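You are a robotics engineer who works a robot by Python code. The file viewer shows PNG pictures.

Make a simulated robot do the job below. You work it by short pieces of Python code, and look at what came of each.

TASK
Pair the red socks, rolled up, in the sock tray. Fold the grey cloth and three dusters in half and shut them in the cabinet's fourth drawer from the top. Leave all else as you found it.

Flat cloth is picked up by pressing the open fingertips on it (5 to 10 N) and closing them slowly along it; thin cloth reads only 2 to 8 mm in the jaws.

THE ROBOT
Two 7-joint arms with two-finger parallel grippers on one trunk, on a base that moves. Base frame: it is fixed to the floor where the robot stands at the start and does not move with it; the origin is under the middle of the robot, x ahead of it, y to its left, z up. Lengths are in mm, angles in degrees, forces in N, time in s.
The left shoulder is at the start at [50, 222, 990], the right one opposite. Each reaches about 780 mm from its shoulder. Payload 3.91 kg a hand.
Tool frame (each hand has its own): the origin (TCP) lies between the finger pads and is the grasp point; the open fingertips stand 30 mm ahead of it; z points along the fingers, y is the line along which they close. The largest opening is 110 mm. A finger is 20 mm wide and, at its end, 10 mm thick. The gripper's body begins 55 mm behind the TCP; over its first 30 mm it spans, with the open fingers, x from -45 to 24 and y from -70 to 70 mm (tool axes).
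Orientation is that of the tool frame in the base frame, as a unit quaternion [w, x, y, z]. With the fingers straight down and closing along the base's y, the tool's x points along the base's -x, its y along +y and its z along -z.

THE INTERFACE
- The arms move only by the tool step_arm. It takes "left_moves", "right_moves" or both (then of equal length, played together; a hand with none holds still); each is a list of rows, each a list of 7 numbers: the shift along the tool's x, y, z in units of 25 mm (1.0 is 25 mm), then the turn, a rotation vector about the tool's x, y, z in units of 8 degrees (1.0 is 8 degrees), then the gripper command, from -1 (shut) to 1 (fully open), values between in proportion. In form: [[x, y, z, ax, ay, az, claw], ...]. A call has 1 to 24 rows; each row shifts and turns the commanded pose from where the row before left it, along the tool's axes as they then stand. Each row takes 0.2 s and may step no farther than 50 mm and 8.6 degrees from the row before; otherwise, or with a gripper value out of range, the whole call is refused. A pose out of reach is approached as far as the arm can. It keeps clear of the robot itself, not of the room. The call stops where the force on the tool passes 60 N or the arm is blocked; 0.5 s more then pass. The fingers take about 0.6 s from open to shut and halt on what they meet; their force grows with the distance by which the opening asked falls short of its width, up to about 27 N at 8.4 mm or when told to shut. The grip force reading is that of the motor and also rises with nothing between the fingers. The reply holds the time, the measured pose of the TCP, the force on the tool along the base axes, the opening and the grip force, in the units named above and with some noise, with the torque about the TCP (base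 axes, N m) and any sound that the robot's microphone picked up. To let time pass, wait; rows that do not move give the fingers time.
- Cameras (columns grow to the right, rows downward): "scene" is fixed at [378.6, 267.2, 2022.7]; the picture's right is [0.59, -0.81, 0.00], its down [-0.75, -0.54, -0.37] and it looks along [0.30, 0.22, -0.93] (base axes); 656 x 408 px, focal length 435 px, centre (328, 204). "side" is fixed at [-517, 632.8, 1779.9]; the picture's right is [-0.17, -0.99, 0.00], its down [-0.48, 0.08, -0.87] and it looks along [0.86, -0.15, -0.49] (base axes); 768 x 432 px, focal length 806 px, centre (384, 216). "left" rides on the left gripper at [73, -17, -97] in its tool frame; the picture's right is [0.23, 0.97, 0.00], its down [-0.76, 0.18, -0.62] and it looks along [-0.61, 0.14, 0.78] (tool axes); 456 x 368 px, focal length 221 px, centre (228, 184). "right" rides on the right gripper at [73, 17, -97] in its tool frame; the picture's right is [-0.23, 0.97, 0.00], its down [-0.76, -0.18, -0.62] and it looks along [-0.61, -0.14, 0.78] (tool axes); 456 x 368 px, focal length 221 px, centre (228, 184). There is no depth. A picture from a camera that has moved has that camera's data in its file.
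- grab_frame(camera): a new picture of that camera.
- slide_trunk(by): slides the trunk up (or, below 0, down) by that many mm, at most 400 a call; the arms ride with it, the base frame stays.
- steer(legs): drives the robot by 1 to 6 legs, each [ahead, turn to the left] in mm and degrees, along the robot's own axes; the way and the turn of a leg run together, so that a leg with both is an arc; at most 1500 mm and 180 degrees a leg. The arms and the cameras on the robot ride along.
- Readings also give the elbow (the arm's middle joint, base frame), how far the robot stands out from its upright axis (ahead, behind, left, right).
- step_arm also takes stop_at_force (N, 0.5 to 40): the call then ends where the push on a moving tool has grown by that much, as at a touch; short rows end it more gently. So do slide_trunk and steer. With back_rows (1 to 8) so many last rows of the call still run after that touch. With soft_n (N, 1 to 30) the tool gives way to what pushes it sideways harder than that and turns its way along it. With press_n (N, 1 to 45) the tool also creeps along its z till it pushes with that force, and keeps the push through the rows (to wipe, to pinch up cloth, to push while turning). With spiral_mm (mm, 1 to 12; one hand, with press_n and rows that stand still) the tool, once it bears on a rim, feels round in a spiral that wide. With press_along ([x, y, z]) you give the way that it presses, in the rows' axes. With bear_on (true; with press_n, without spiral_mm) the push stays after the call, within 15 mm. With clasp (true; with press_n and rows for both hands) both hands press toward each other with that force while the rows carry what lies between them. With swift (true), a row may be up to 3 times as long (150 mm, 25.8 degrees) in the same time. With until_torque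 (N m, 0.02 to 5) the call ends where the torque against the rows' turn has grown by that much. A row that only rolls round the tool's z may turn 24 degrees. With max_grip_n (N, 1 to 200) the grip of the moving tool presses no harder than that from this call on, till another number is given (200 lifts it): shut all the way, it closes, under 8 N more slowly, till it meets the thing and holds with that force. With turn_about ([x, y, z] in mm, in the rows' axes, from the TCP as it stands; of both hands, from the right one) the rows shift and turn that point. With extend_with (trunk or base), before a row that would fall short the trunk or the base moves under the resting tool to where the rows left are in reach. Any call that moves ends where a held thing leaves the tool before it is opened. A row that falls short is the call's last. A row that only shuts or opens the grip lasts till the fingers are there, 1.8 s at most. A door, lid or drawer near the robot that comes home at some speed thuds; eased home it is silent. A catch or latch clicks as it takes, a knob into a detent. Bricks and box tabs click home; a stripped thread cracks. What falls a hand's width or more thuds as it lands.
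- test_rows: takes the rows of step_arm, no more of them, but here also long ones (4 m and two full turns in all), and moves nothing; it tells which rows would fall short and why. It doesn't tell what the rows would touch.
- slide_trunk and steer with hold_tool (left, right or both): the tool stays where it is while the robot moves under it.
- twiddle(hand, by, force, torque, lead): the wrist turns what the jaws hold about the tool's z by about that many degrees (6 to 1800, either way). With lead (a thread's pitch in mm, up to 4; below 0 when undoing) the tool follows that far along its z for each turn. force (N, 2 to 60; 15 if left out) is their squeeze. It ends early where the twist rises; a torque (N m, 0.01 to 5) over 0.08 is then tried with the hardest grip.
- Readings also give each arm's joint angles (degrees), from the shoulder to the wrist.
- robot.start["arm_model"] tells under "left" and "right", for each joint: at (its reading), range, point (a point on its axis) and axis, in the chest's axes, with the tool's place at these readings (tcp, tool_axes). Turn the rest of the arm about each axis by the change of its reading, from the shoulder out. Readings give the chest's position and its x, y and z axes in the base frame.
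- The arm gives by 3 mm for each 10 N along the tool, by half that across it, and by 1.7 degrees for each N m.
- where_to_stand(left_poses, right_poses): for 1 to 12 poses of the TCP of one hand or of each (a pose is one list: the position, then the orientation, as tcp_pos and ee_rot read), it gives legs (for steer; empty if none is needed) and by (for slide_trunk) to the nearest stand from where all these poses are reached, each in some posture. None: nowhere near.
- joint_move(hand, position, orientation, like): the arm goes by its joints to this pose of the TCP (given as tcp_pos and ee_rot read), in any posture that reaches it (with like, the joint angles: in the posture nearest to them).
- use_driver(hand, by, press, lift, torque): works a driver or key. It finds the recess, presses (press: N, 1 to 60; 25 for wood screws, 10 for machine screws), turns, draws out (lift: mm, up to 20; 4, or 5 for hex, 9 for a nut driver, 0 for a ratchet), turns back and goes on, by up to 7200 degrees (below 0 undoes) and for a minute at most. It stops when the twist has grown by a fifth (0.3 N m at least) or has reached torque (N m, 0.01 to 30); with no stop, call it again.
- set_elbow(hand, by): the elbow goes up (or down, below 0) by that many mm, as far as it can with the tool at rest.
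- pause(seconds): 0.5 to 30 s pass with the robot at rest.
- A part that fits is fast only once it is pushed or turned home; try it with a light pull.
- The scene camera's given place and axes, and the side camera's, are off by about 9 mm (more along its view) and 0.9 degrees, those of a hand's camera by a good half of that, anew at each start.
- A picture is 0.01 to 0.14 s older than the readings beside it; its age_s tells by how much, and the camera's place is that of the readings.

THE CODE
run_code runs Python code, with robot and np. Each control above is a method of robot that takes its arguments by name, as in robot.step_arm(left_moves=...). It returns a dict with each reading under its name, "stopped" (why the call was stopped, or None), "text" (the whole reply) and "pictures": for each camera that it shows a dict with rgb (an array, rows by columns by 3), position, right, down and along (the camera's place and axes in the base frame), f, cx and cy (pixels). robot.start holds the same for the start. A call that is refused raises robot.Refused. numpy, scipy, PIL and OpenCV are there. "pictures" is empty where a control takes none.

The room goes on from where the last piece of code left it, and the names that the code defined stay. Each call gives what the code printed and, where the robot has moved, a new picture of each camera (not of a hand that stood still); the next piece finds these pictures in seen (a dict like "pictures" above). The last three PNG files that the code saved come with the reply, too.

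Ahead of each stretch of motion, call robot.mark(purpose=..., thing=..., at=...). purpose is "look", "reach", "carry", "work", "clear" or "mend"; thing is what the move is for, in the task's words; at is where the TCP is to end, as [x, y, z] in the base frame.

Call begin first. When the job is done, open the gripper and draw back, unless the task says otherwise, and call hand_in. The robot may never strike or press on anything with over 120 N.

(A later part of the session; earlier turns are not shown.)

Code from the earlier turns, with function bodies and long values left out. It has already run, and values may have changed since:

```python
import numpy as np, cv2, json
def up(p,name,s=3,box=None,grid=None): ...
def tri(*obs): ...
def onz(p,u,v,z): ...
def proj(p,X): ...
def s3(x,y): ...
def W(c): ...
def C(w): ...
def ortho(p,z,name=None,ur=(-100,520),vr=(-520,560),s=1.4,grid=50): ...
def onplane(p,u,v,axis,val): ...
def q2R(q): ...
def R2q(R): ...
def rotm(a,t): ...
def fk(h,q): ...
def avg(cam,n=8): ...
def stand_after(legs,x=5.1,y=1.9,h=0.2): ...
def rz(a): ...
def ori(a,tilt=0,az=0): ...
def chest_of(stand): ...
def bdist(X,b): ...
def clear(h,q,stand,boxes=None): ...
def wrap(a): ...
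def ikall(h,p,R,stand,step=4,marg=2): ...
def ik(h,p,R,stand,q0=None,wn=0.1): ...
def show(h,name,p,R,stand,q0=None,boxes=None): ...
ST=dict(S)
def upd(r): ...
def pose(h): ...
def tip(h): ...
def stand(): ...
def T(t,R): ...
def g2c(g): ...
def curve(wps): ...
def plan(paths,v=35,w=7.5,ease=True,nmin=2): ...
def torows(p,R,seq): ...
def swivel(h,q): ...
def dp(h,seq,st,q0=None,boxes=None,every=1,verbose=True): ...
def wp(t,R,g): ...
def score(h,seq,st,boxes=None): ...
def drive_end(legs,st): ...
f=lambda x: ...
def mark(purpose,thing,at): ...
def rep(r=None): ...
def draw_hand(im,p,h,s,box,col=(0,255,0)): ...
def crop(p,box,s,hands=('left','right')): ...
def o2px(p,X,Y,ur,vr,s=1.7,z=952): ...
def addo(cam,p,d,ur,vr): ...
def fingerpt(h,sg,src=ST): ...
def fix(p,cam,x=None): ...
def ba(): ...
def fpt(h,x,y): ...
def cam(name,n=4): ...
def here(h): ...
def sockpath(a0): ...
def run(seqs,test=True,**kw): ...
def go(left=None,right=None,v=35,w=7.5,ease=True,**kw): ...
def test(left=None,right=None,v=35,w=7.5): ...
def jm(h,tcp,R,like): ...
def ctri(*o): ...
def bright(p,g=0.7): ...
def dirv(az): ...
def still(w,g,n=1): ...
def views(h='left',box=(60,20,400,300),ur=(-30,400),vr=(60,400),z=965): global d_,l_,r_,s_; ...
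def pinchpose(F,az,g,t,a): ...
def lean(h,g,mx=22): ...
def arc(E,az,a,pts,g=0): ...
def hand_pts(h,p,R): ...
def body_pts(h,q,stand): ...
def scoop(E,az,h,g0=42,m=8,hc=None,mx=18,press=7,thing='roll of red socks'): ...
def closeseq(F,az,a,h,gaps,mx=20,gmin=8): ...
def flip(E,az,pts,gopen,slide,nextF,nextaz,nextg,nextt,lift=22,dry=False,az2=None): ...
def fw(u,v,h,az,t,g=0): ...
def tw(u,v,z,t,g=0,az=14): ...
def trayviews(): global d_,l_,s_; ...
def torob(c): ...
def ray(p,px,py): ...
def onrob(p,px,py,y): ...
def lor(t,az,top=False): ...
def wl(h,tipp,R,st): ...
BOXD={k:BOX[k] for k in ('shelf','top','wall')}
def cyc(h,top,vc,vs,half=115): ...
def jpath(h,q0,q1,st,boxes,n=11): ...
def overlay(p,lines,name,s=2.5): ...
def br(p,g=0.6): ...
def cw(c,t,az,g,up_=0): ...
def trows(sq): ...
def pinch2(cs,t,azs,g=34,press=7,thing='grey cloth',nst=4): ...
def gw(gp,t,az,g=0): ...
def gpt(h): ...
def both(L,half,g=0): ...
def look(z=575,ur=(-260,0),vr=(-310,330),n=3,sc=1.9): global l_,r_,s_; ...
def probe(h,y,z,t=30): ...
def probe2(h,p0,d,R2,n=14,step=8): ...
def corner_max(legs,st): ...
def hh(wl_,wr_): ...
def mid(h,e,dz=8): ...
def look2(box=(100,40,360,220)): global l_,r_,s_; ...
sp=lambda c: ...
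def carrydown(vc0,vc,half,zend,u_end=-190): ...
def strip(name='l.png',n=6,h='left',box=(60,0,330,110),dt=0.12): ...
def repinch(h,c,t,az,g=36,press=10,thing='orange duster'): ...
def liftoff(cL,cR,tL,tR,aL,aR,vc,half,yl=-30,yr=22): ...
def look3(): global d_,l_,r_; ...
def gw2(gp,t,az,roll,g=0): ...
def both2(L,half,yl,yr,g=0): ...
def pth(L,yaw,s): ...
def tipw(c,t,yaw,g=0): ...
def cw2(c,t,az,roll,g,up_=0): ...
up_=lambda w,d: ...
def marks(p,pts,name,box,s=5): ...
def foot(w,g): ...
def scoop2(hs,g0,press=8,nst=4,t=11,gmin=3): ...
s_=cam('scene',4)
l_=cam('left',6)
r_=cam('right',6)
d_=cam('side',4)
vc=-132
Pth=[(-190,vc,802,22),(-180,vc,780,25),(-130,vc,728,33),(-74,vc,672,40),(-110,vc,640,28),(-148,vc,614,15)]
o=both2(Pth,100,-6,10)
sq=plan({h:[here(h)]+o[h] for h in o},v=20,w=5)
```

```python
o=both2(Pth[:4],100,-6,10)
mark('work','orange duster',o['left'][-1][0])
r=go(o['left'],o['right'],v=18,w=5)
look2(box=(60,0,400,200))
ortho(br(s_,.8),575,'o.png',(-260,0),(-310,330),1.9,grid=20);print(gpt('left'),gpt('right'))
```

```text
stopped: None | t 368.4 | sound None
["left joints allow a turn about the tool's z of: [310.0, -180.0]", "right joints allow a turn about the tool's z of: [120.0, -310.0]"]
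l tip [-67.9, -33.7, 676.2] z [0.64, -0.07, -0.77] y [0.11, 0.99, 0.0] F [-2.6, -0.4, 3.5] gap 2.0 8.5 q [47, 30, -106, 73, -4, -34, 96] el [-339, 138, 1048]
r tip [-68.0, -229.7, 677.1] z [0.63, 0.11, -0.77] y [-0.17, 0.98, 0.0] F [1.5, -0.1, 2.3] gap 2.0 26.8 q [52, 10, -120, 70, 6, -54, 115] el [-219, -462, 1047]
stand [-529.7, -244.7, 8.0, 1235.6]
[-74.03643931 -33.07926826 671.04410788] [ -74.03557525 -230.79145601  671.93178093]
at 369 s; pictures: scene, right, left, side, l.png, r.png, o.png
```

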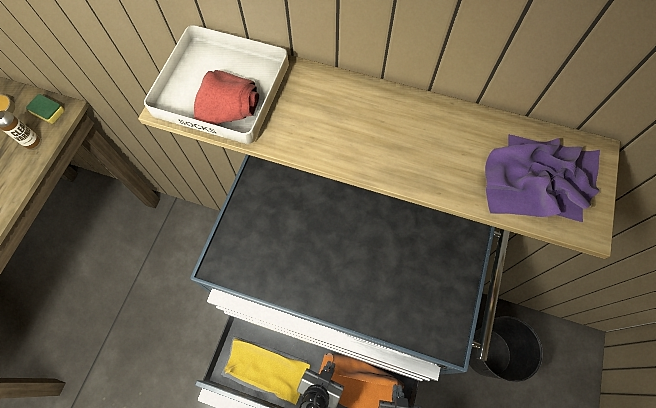

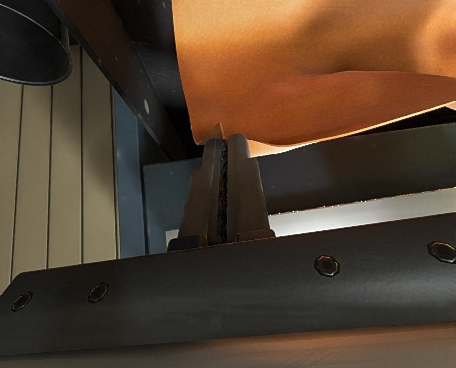

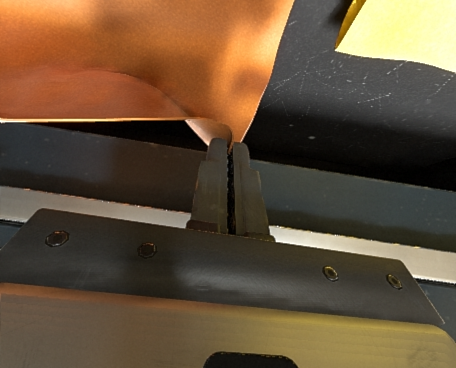

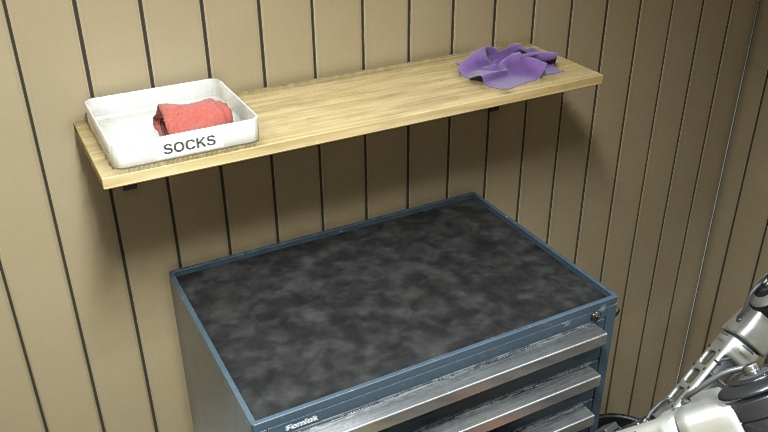

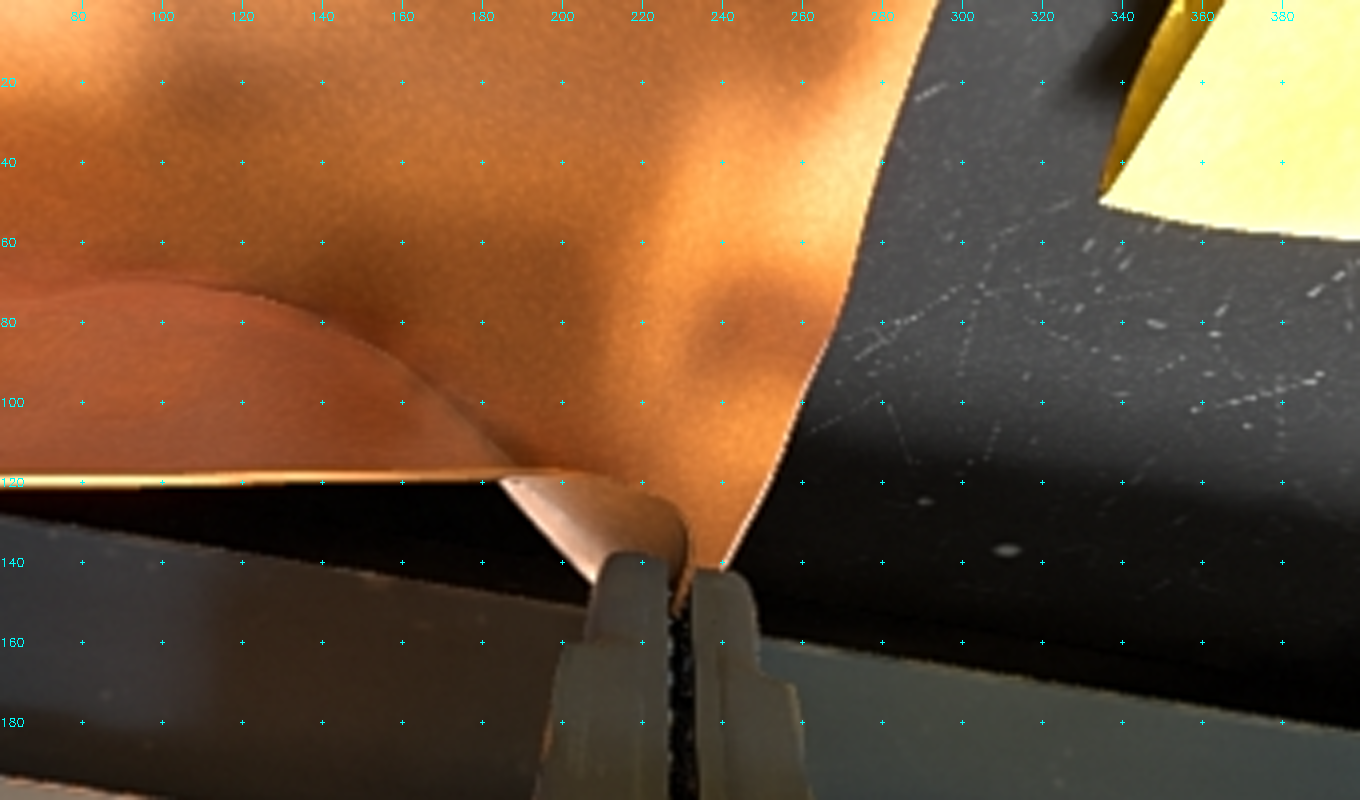

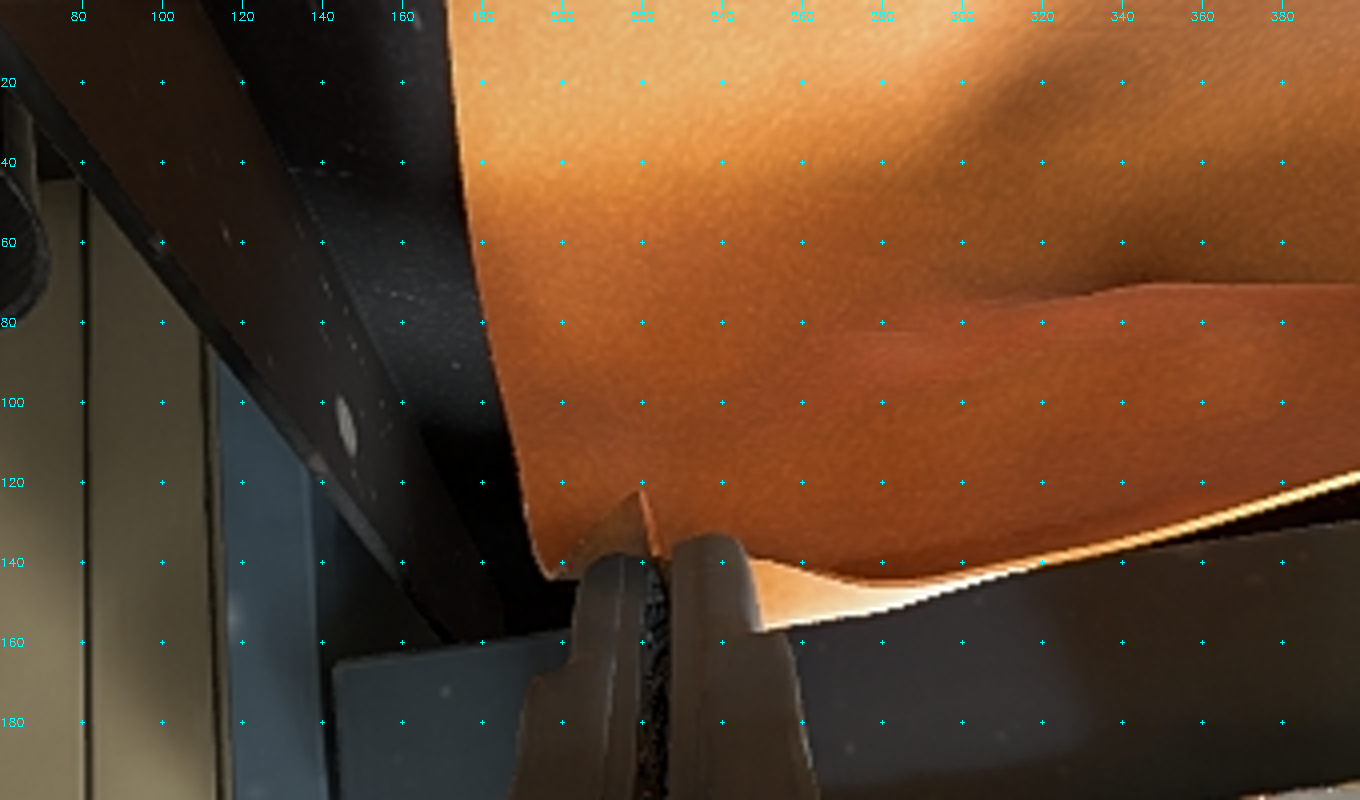

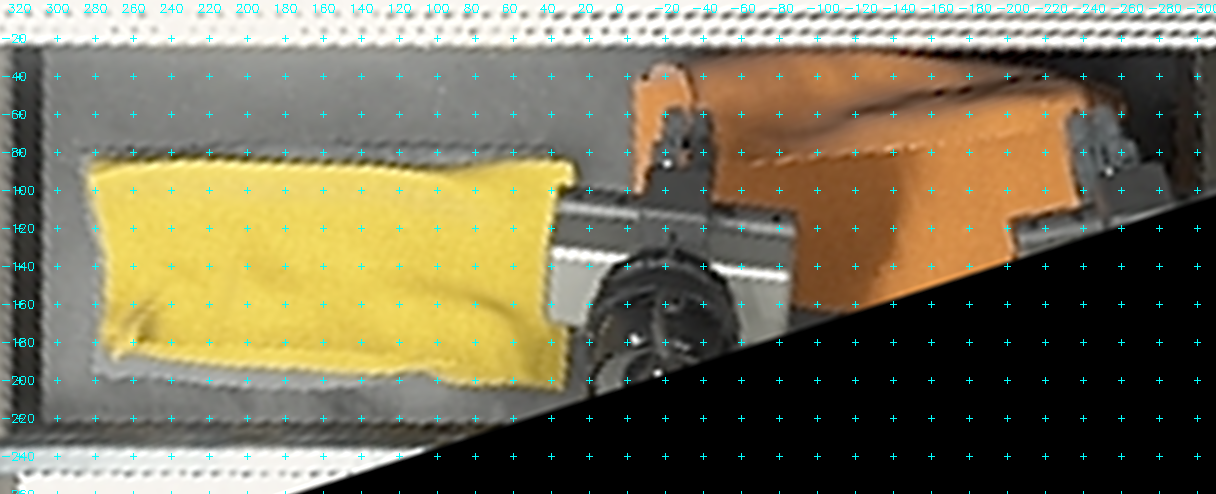

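```python
o=both2([(-102,vc,650,27),(-132,vc,626,13)],100,-6,10)
mark('work','orange duster',o['left'][-1][0])
r=go(o['left'],o['right'],v=16,w=5)
look2(box=(60,0,400,200))
ortho(br(s_,.8),575,'o.png',(-260,0),(-310,330),1.9,grid=20);print(gpt('left'),gpt('right'))
```

```text
stopped: None | t 370.7 | sound None
["left joints allow a turn about the tool's z of: [250.0, -180.0]", "right joints allow a turn about the tool's z of: [130.0, -270.0]"]
l tip [-123.6, -33.5, 628.7] z [0.23, -0.03, -0.97] y [0.1, 0.99, -0.01] F [-1.2, -0.1, 2.6] gap 2.0 8.5 q [56, 21, -121, 64, 53, -32, 62] el [-297, 106, 1068]
r tip [-124.6, -230.4, 627.0] z [0.22, 0.04, -0.97] y [-0.17, 0.98, 0.0] F [1.0, 0.1, 1.2] gap 2.0 26.9 q [53, 5, -120, 60, 48, -43, 85] el [-219, -436, 1047]
stand [-529.7, -244.7, 8.0, 1235.6]
[-131.37935273  -32.75444554  626.86526876] [-132.23584463 -231.80097339  625.16624582]
at 371 s; pictures: scene, right, left, side, l.png, r.png, o.png
```

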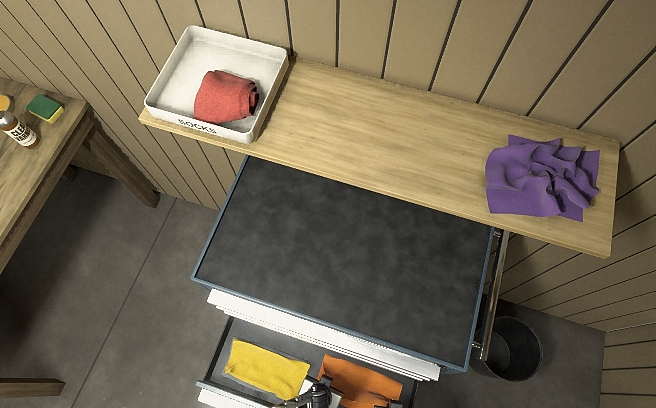

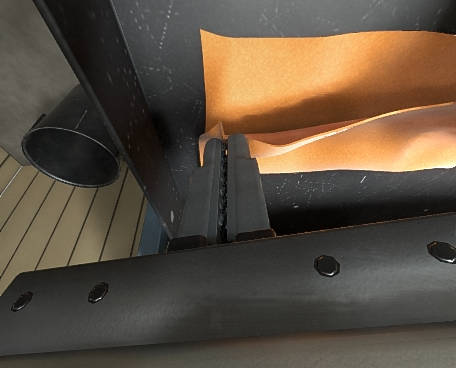

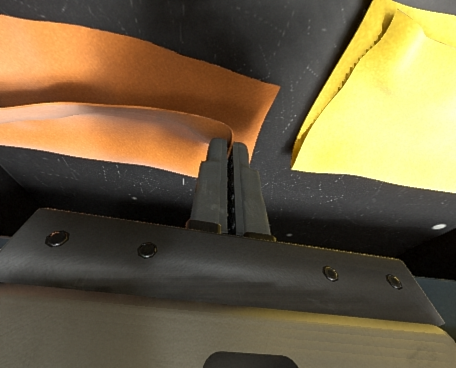

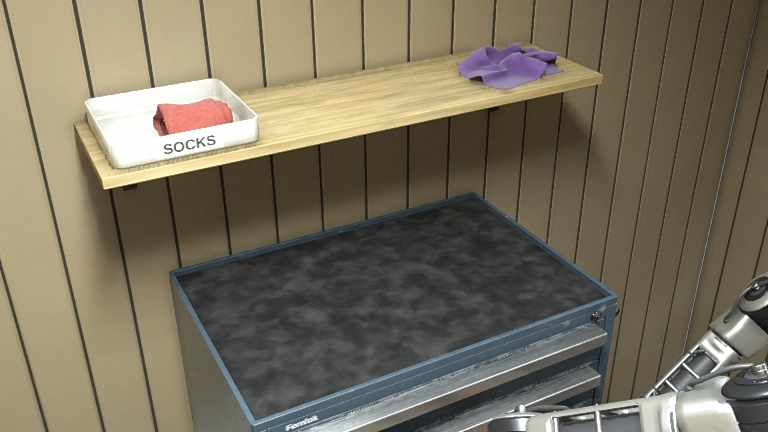

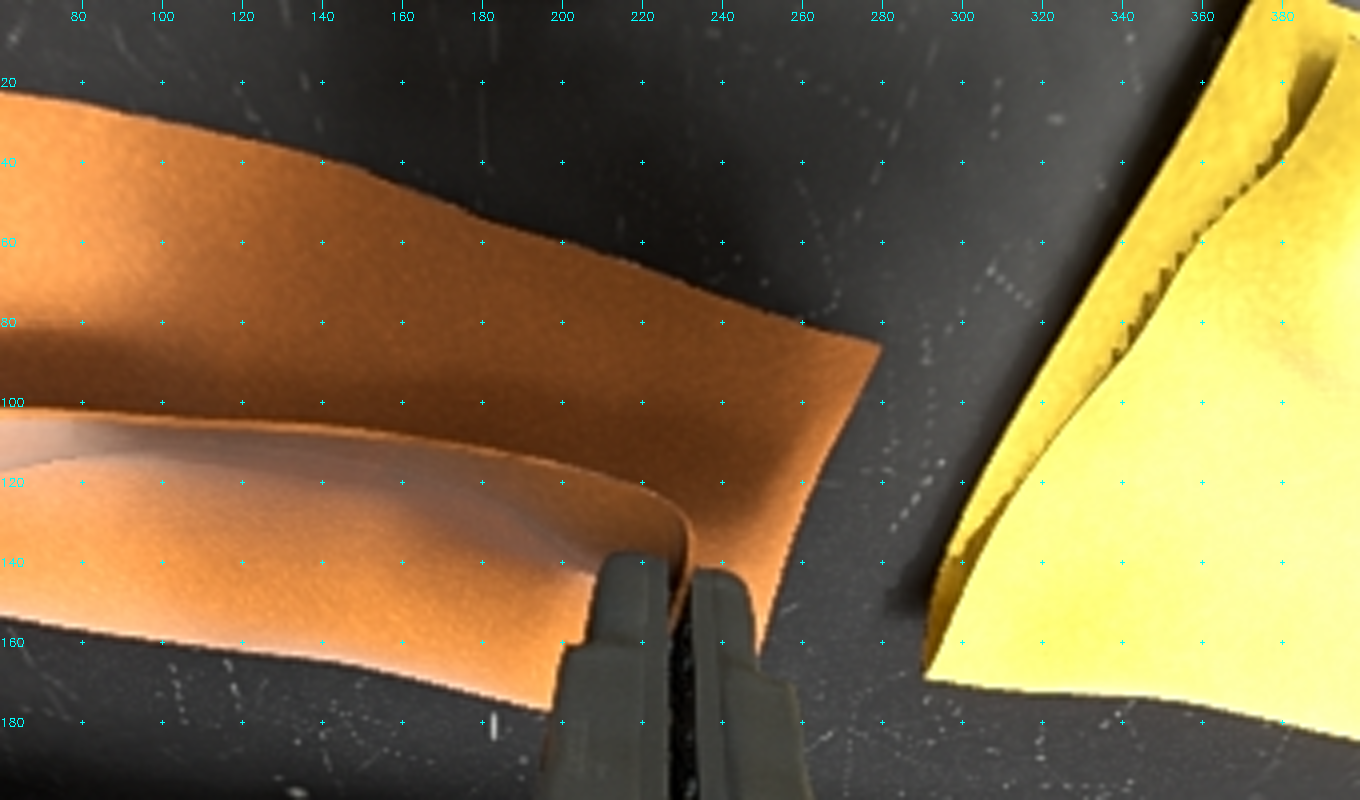

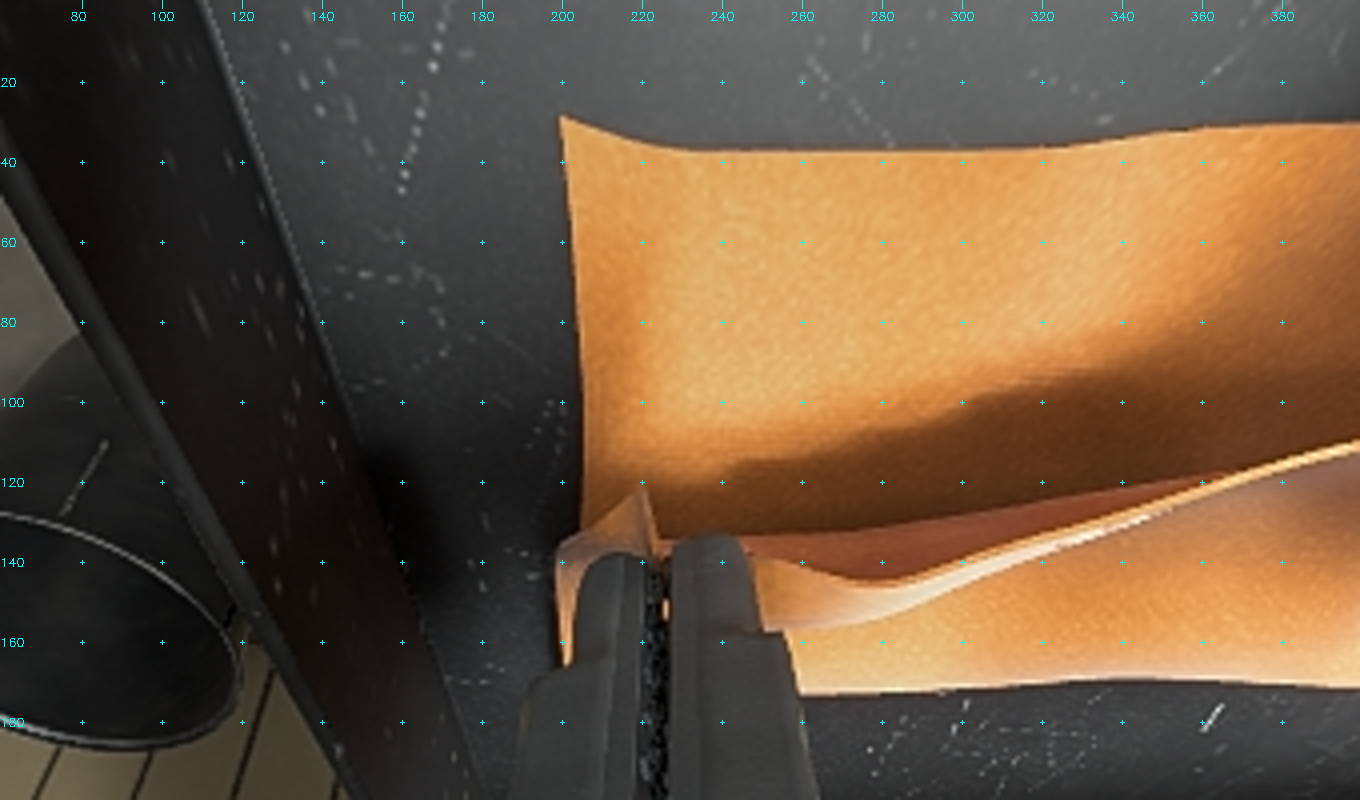

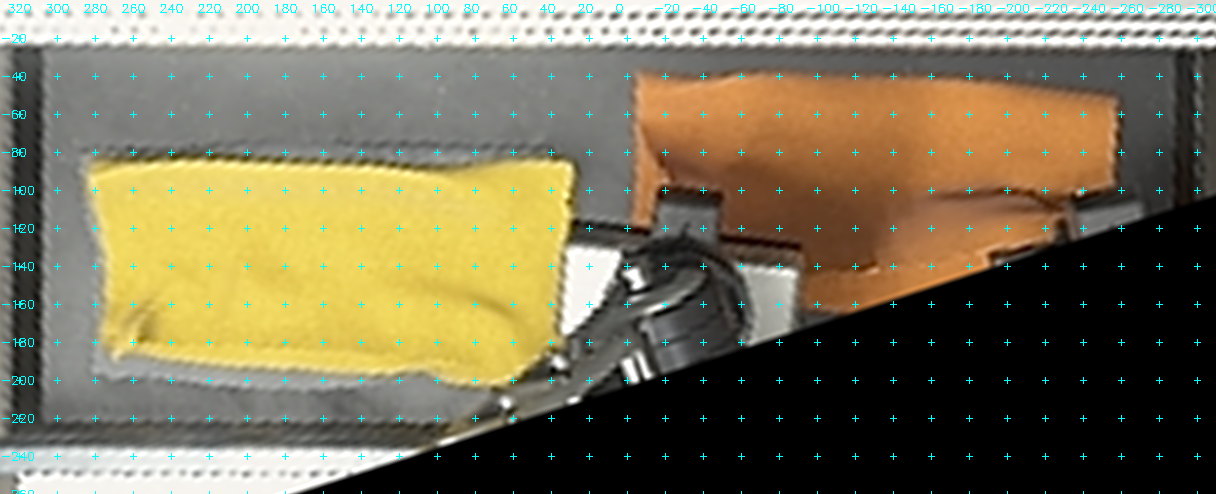

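```python
z=574
print('LB',C(onz(l_,280,85.5,z)).round(),'left edge',[C(onz(l_,*p,z)).round().tolist() for p in [(262,122),(250,160)]])
print('lower edge by l',[C(onz(l_,*p,z)).round().tolist() for p in [(220,66),(160,45),(100,29),(60,22)]])
print('RB',C(onz(r_,199.5,28,z)).round(),C(onz(r_,199.5,28,580)).round(),'right edge',[C(onz(r_,*p,z)).round().tolist() for p in [(204,80),(205,125)]])
print('lower edge by r',[C(onz(r_,*p,z)).round().tolist() for p in [(235,37),(300,37),(380,31)]])
print('fold by l',[C(onz(l_,*p,585)).round().tolist() for p in [(60,154),(140,165),(196,177)]])
print('fold by r',[C(onz(r_,*p,585)).round().tolist() for p in [(260,173),(340,169),(398,171)]])
ortho(l_,574,'o1.png',(-240,0),(-160,100),3,grid=20);ortho(r_,574,'o2.png',(-240,0),(-300,-40),3,grid=20)
up(l_,'l.png',8,box=(170,100,290,190),grid=10)
```

```text
LB [-146.   -0.  574.] left edge [[-113.0, -5.0, 574.0], [-66.0, -6.0, 574.0]]
lower edge by l [[-154.0, -46.0, 574.0], [-161.0, -86.0, 574.0], [-165.0, -124.0, 574.0], [-166.0, -148.0, 574.0]]
RB [-173. -242.  574.] [-175. -242.  580.] right edge [[-143.0, -244.0, 574.0], [-106.0, -248.0, 574.0]]
lower edge by r [[-167.0, -222.0, 574.0], [-165.0, -182.0, 574.0], [-165.0, -134.0, 574.0]]
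fold by l [[-52.0, -195.0, 585.0], [-50.0, -117.0, 585.0], [-42.0, -60.0, 585.0]]
fold by r [[-54.0, -201.0, 585.0], [-52.0, -123.0, 585.0], [-43.0, -61.0, 585.0]]
at 371 s; pictures: o1.png, o2.png, l.png
```

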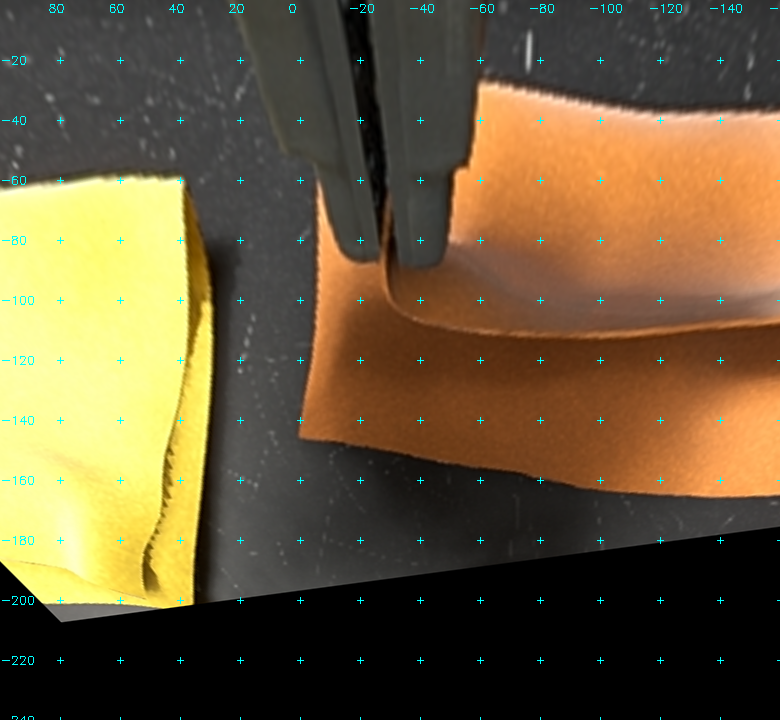

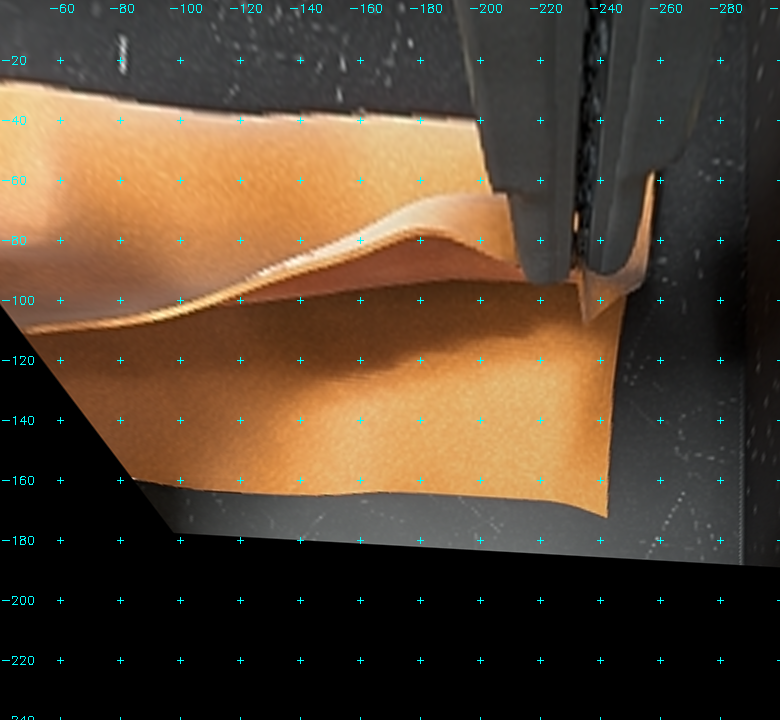

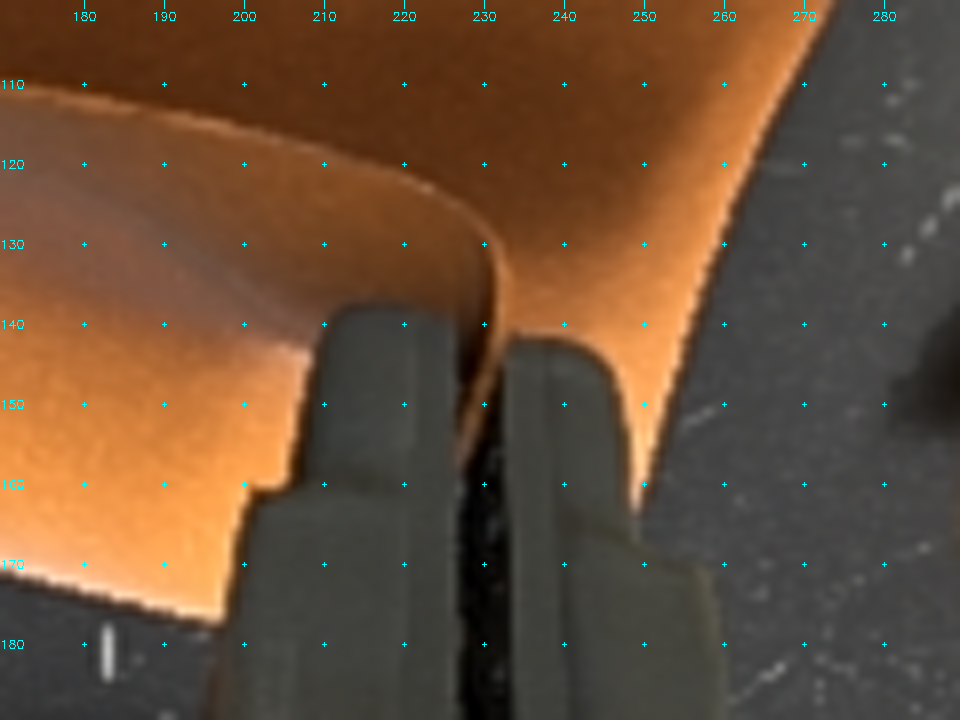

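```python
L=[gw2((-137,-26,606),10,-8,0),gw2((-140,-21,586),7,-9,0)]
R_=[gw2((-150,-230,607),10,6,0),gw2((-160,-229,586),7,4,0)]
sq=plan({'left':[here('left')]+L,'right':[here('right')]+R_},v=12,w=4)
print([hh(a,b) for a,b in zip(sq['left'],sq['right'])])
for h in sq: dp(h,sq[h],stand(),np.array(ST[h+'_joint angles']),BOXD,every=9)
mark('work','orange duster',L[-1][0])
r=run(sq)
look2(box=(60,0,400,200))
ortho(br(s_,.8),575,'o.png',(-260,0),(-310,330),1.9,grid=20);print(gpt('left'),gpt('right'))
```

```text
[54, 56, 58, 60, 61]
0 [-132, -31, 652] [56, 20, -122, 62, 56, -31, 59] sw 112 {}
4 [-136, -22, 617] [50, 14, -120, 45, 76, -30, 35] sw 113 {'dfront': 39}
max joint step 7.0 min clear {'shelf': (504, 0), 'top': (85, 4), 'wall': (557, 4), 'handles': (57, 1), 'blue': (449, 0), 'dfront': (39, 4), 'dL': (259, 4), 'dR': (192, 3), 'dfloor': (96, 4)}
0 [-137, -231, 652] [50, 6, -117, 58, 47, -45, 84] sw 94 {}
4 [-156, -229, 617] [45, 0, -116, 45, 56, -42, 77] sw 92 {'dfront': 29, 'dR': 29}
max joint step 5.0 min clear {'shelf': (451, 0), 'top': (92, 0), 'wall': (564, 0), 'handles': (61, 0), 'blue': (176, 2), 'dfront': (29, 4), 'dL': (467, 4), 'dR': (29, 4), 'dfloor': (96, 4)}
stopped: None | t 372.0 | sound None
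["left joints allow a turn about the tool's z of: [210.0, -140.0]", "right joints allow a turn about the tool's z of: [120.0, -250.0]"]
l tip [-132.7, -22.7, 586.6] z [0.12, -0.02, -0.99] y [0.16, 0.99, -0.0] F [-0.1, -3.6, 2.2] gap 2.0 8.5 q [50, 15, -119, 45, 75, -30, 34] el [-305, 70, 1039]
r tip [-151.8, -227.6, 587.6] z [0.12, 0.01, -0.99] y [-0.07, 1.0, 0.0] F [1.1, 2.5, 1.3] gap 2.0 27.3 q [45, 0, -117, 45, 57, -42, 77] el [-249, -411, 1020]
stand [-529.7, -244.7, 8.0, 1235.6]
[-140.4954309   -21.46476836  585.64051114] [-159.71825228 -228.15228162  586.63760741]
at 372 s; pictures: scene, right, left, side, l.png, r.png, o.png
```

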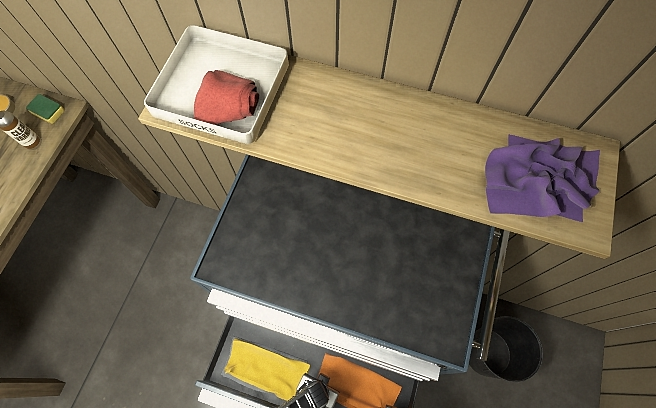

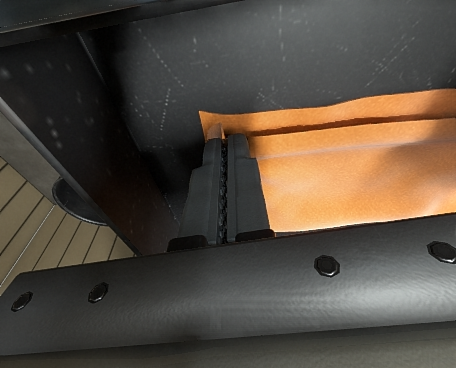

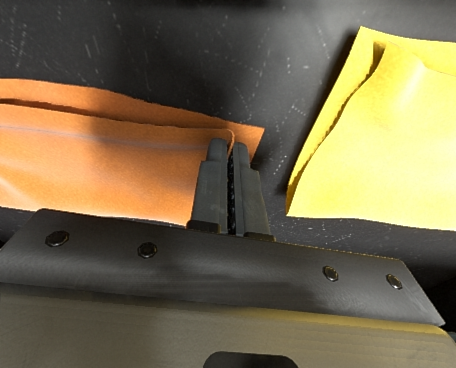

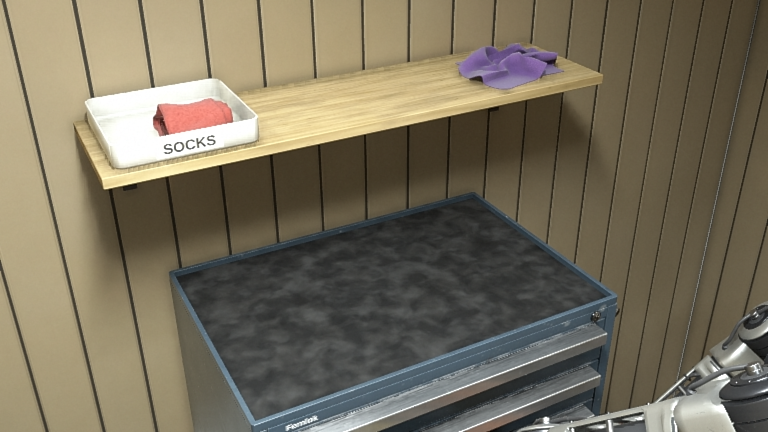

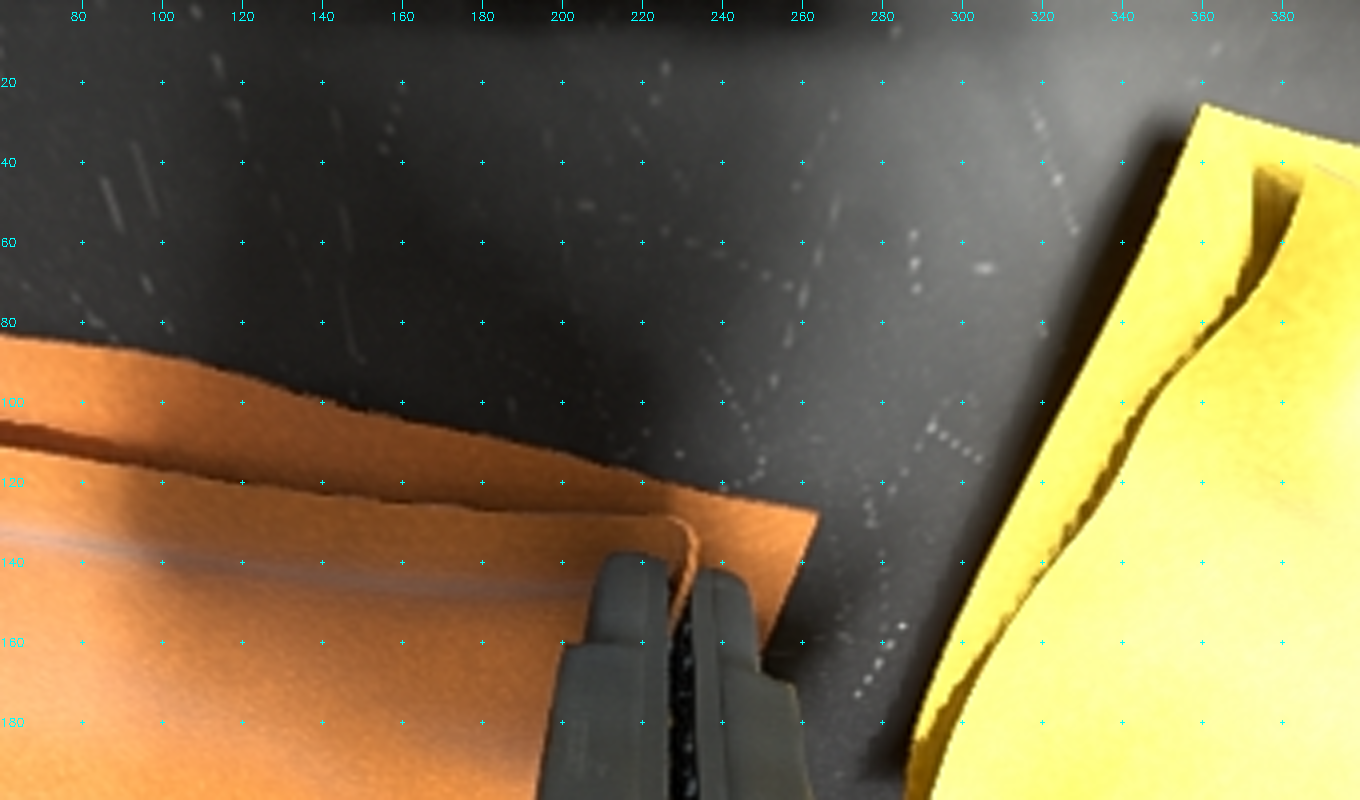

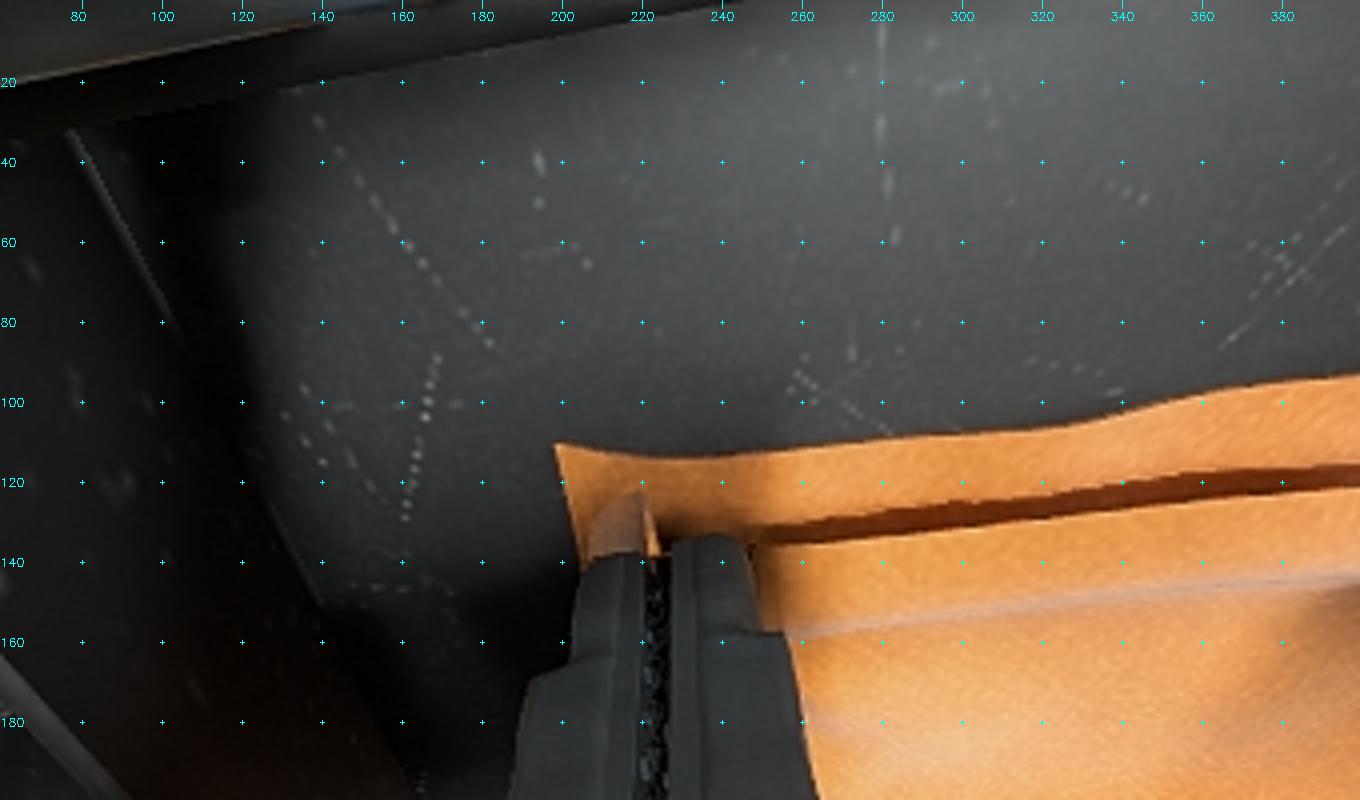

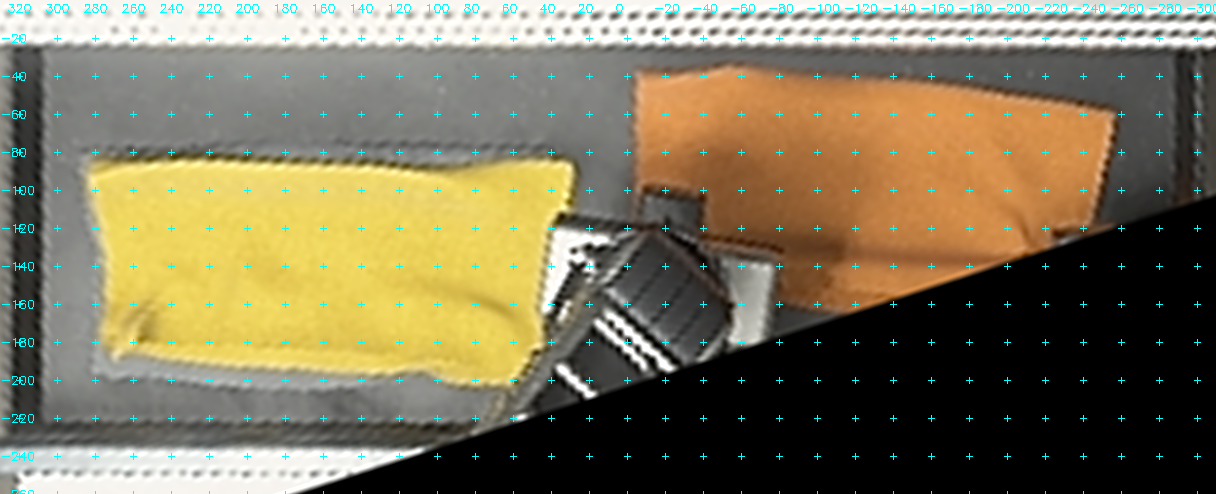

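```python
wl_=here('left');wr_=here('right')
a=(wl_[0]+[-1,0,-2],wl_[1],0);b=(wr_[0]+[-2,0,-2],wr_[1],0)
sl=[a]+[(a[0]+[0,2,0],a[1],16),(a[0]+[0,5,0],a[1],30),(a[0]+[0,9,1],a[1],30),(a[0]+[0,13,4],a[1],30)]
sr=[b]+[(b[0]+[0,0,0],b[1],16),(b[0]+[0,-1,0],b[1],30),(b[0]+[0,-2,1],b[1],30),(b[0]+[0,-3,4],b[1],30)]
eL=gw2((-138,-14,665),14,-8,0,30);eR=gw2((-146,-229,665),14,5,0,30)
s2=plan({'left':[sl[-1],eL],'right':[sr[-1],eR]},v=22,w=5)
mark('clear','orange duster',eL[0])
r=run({'left':sl+s2['left'],'right':sr+s2['right']})
look2(box=(60,0,400,200))
ortho(br(s_,.8),575,'o.png',(-260,0),(-310,330),1.9,grid=20);print(gpt('left'),gpt('right'))
```

```text
stopped: None | t 374.5 | sound None
["left joints allow a turn about the tool's z of: [260.0, -180.0]", "right joints allow a turn about the tool's z of: [120.0, -280.0]"]
l tip [-130.1, -14.4, 667.9] z [0.24, -0.03, -0.97] y [0.13, 0.99, 0.01] F [-1.5, -0.5, 1.8] gap 29.6 0.1 q [60, 30, -118, 77, 48, -37, 62] el [-305, 145, 1092]
r tip [-137.5, -229.4, 666.5] z [0.24, 0.01, -0.97] y [-0.08, 1.0, -0.01] F [1.1, 1.3, 0.6] gap 29.9 0.1 q [58, 9, -120, 73, 44, -52, 98] el [-202, -451, 1067]
stand [-529.7, -244.6, 8.0, 1234.3]
[-137.81291829  -13.34344018  665.95858213] [-145.22001247 -230.04618666  664.55751196]
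at 374 s; pictures: scene, right, left, side, l.png, r.png, o.png
```

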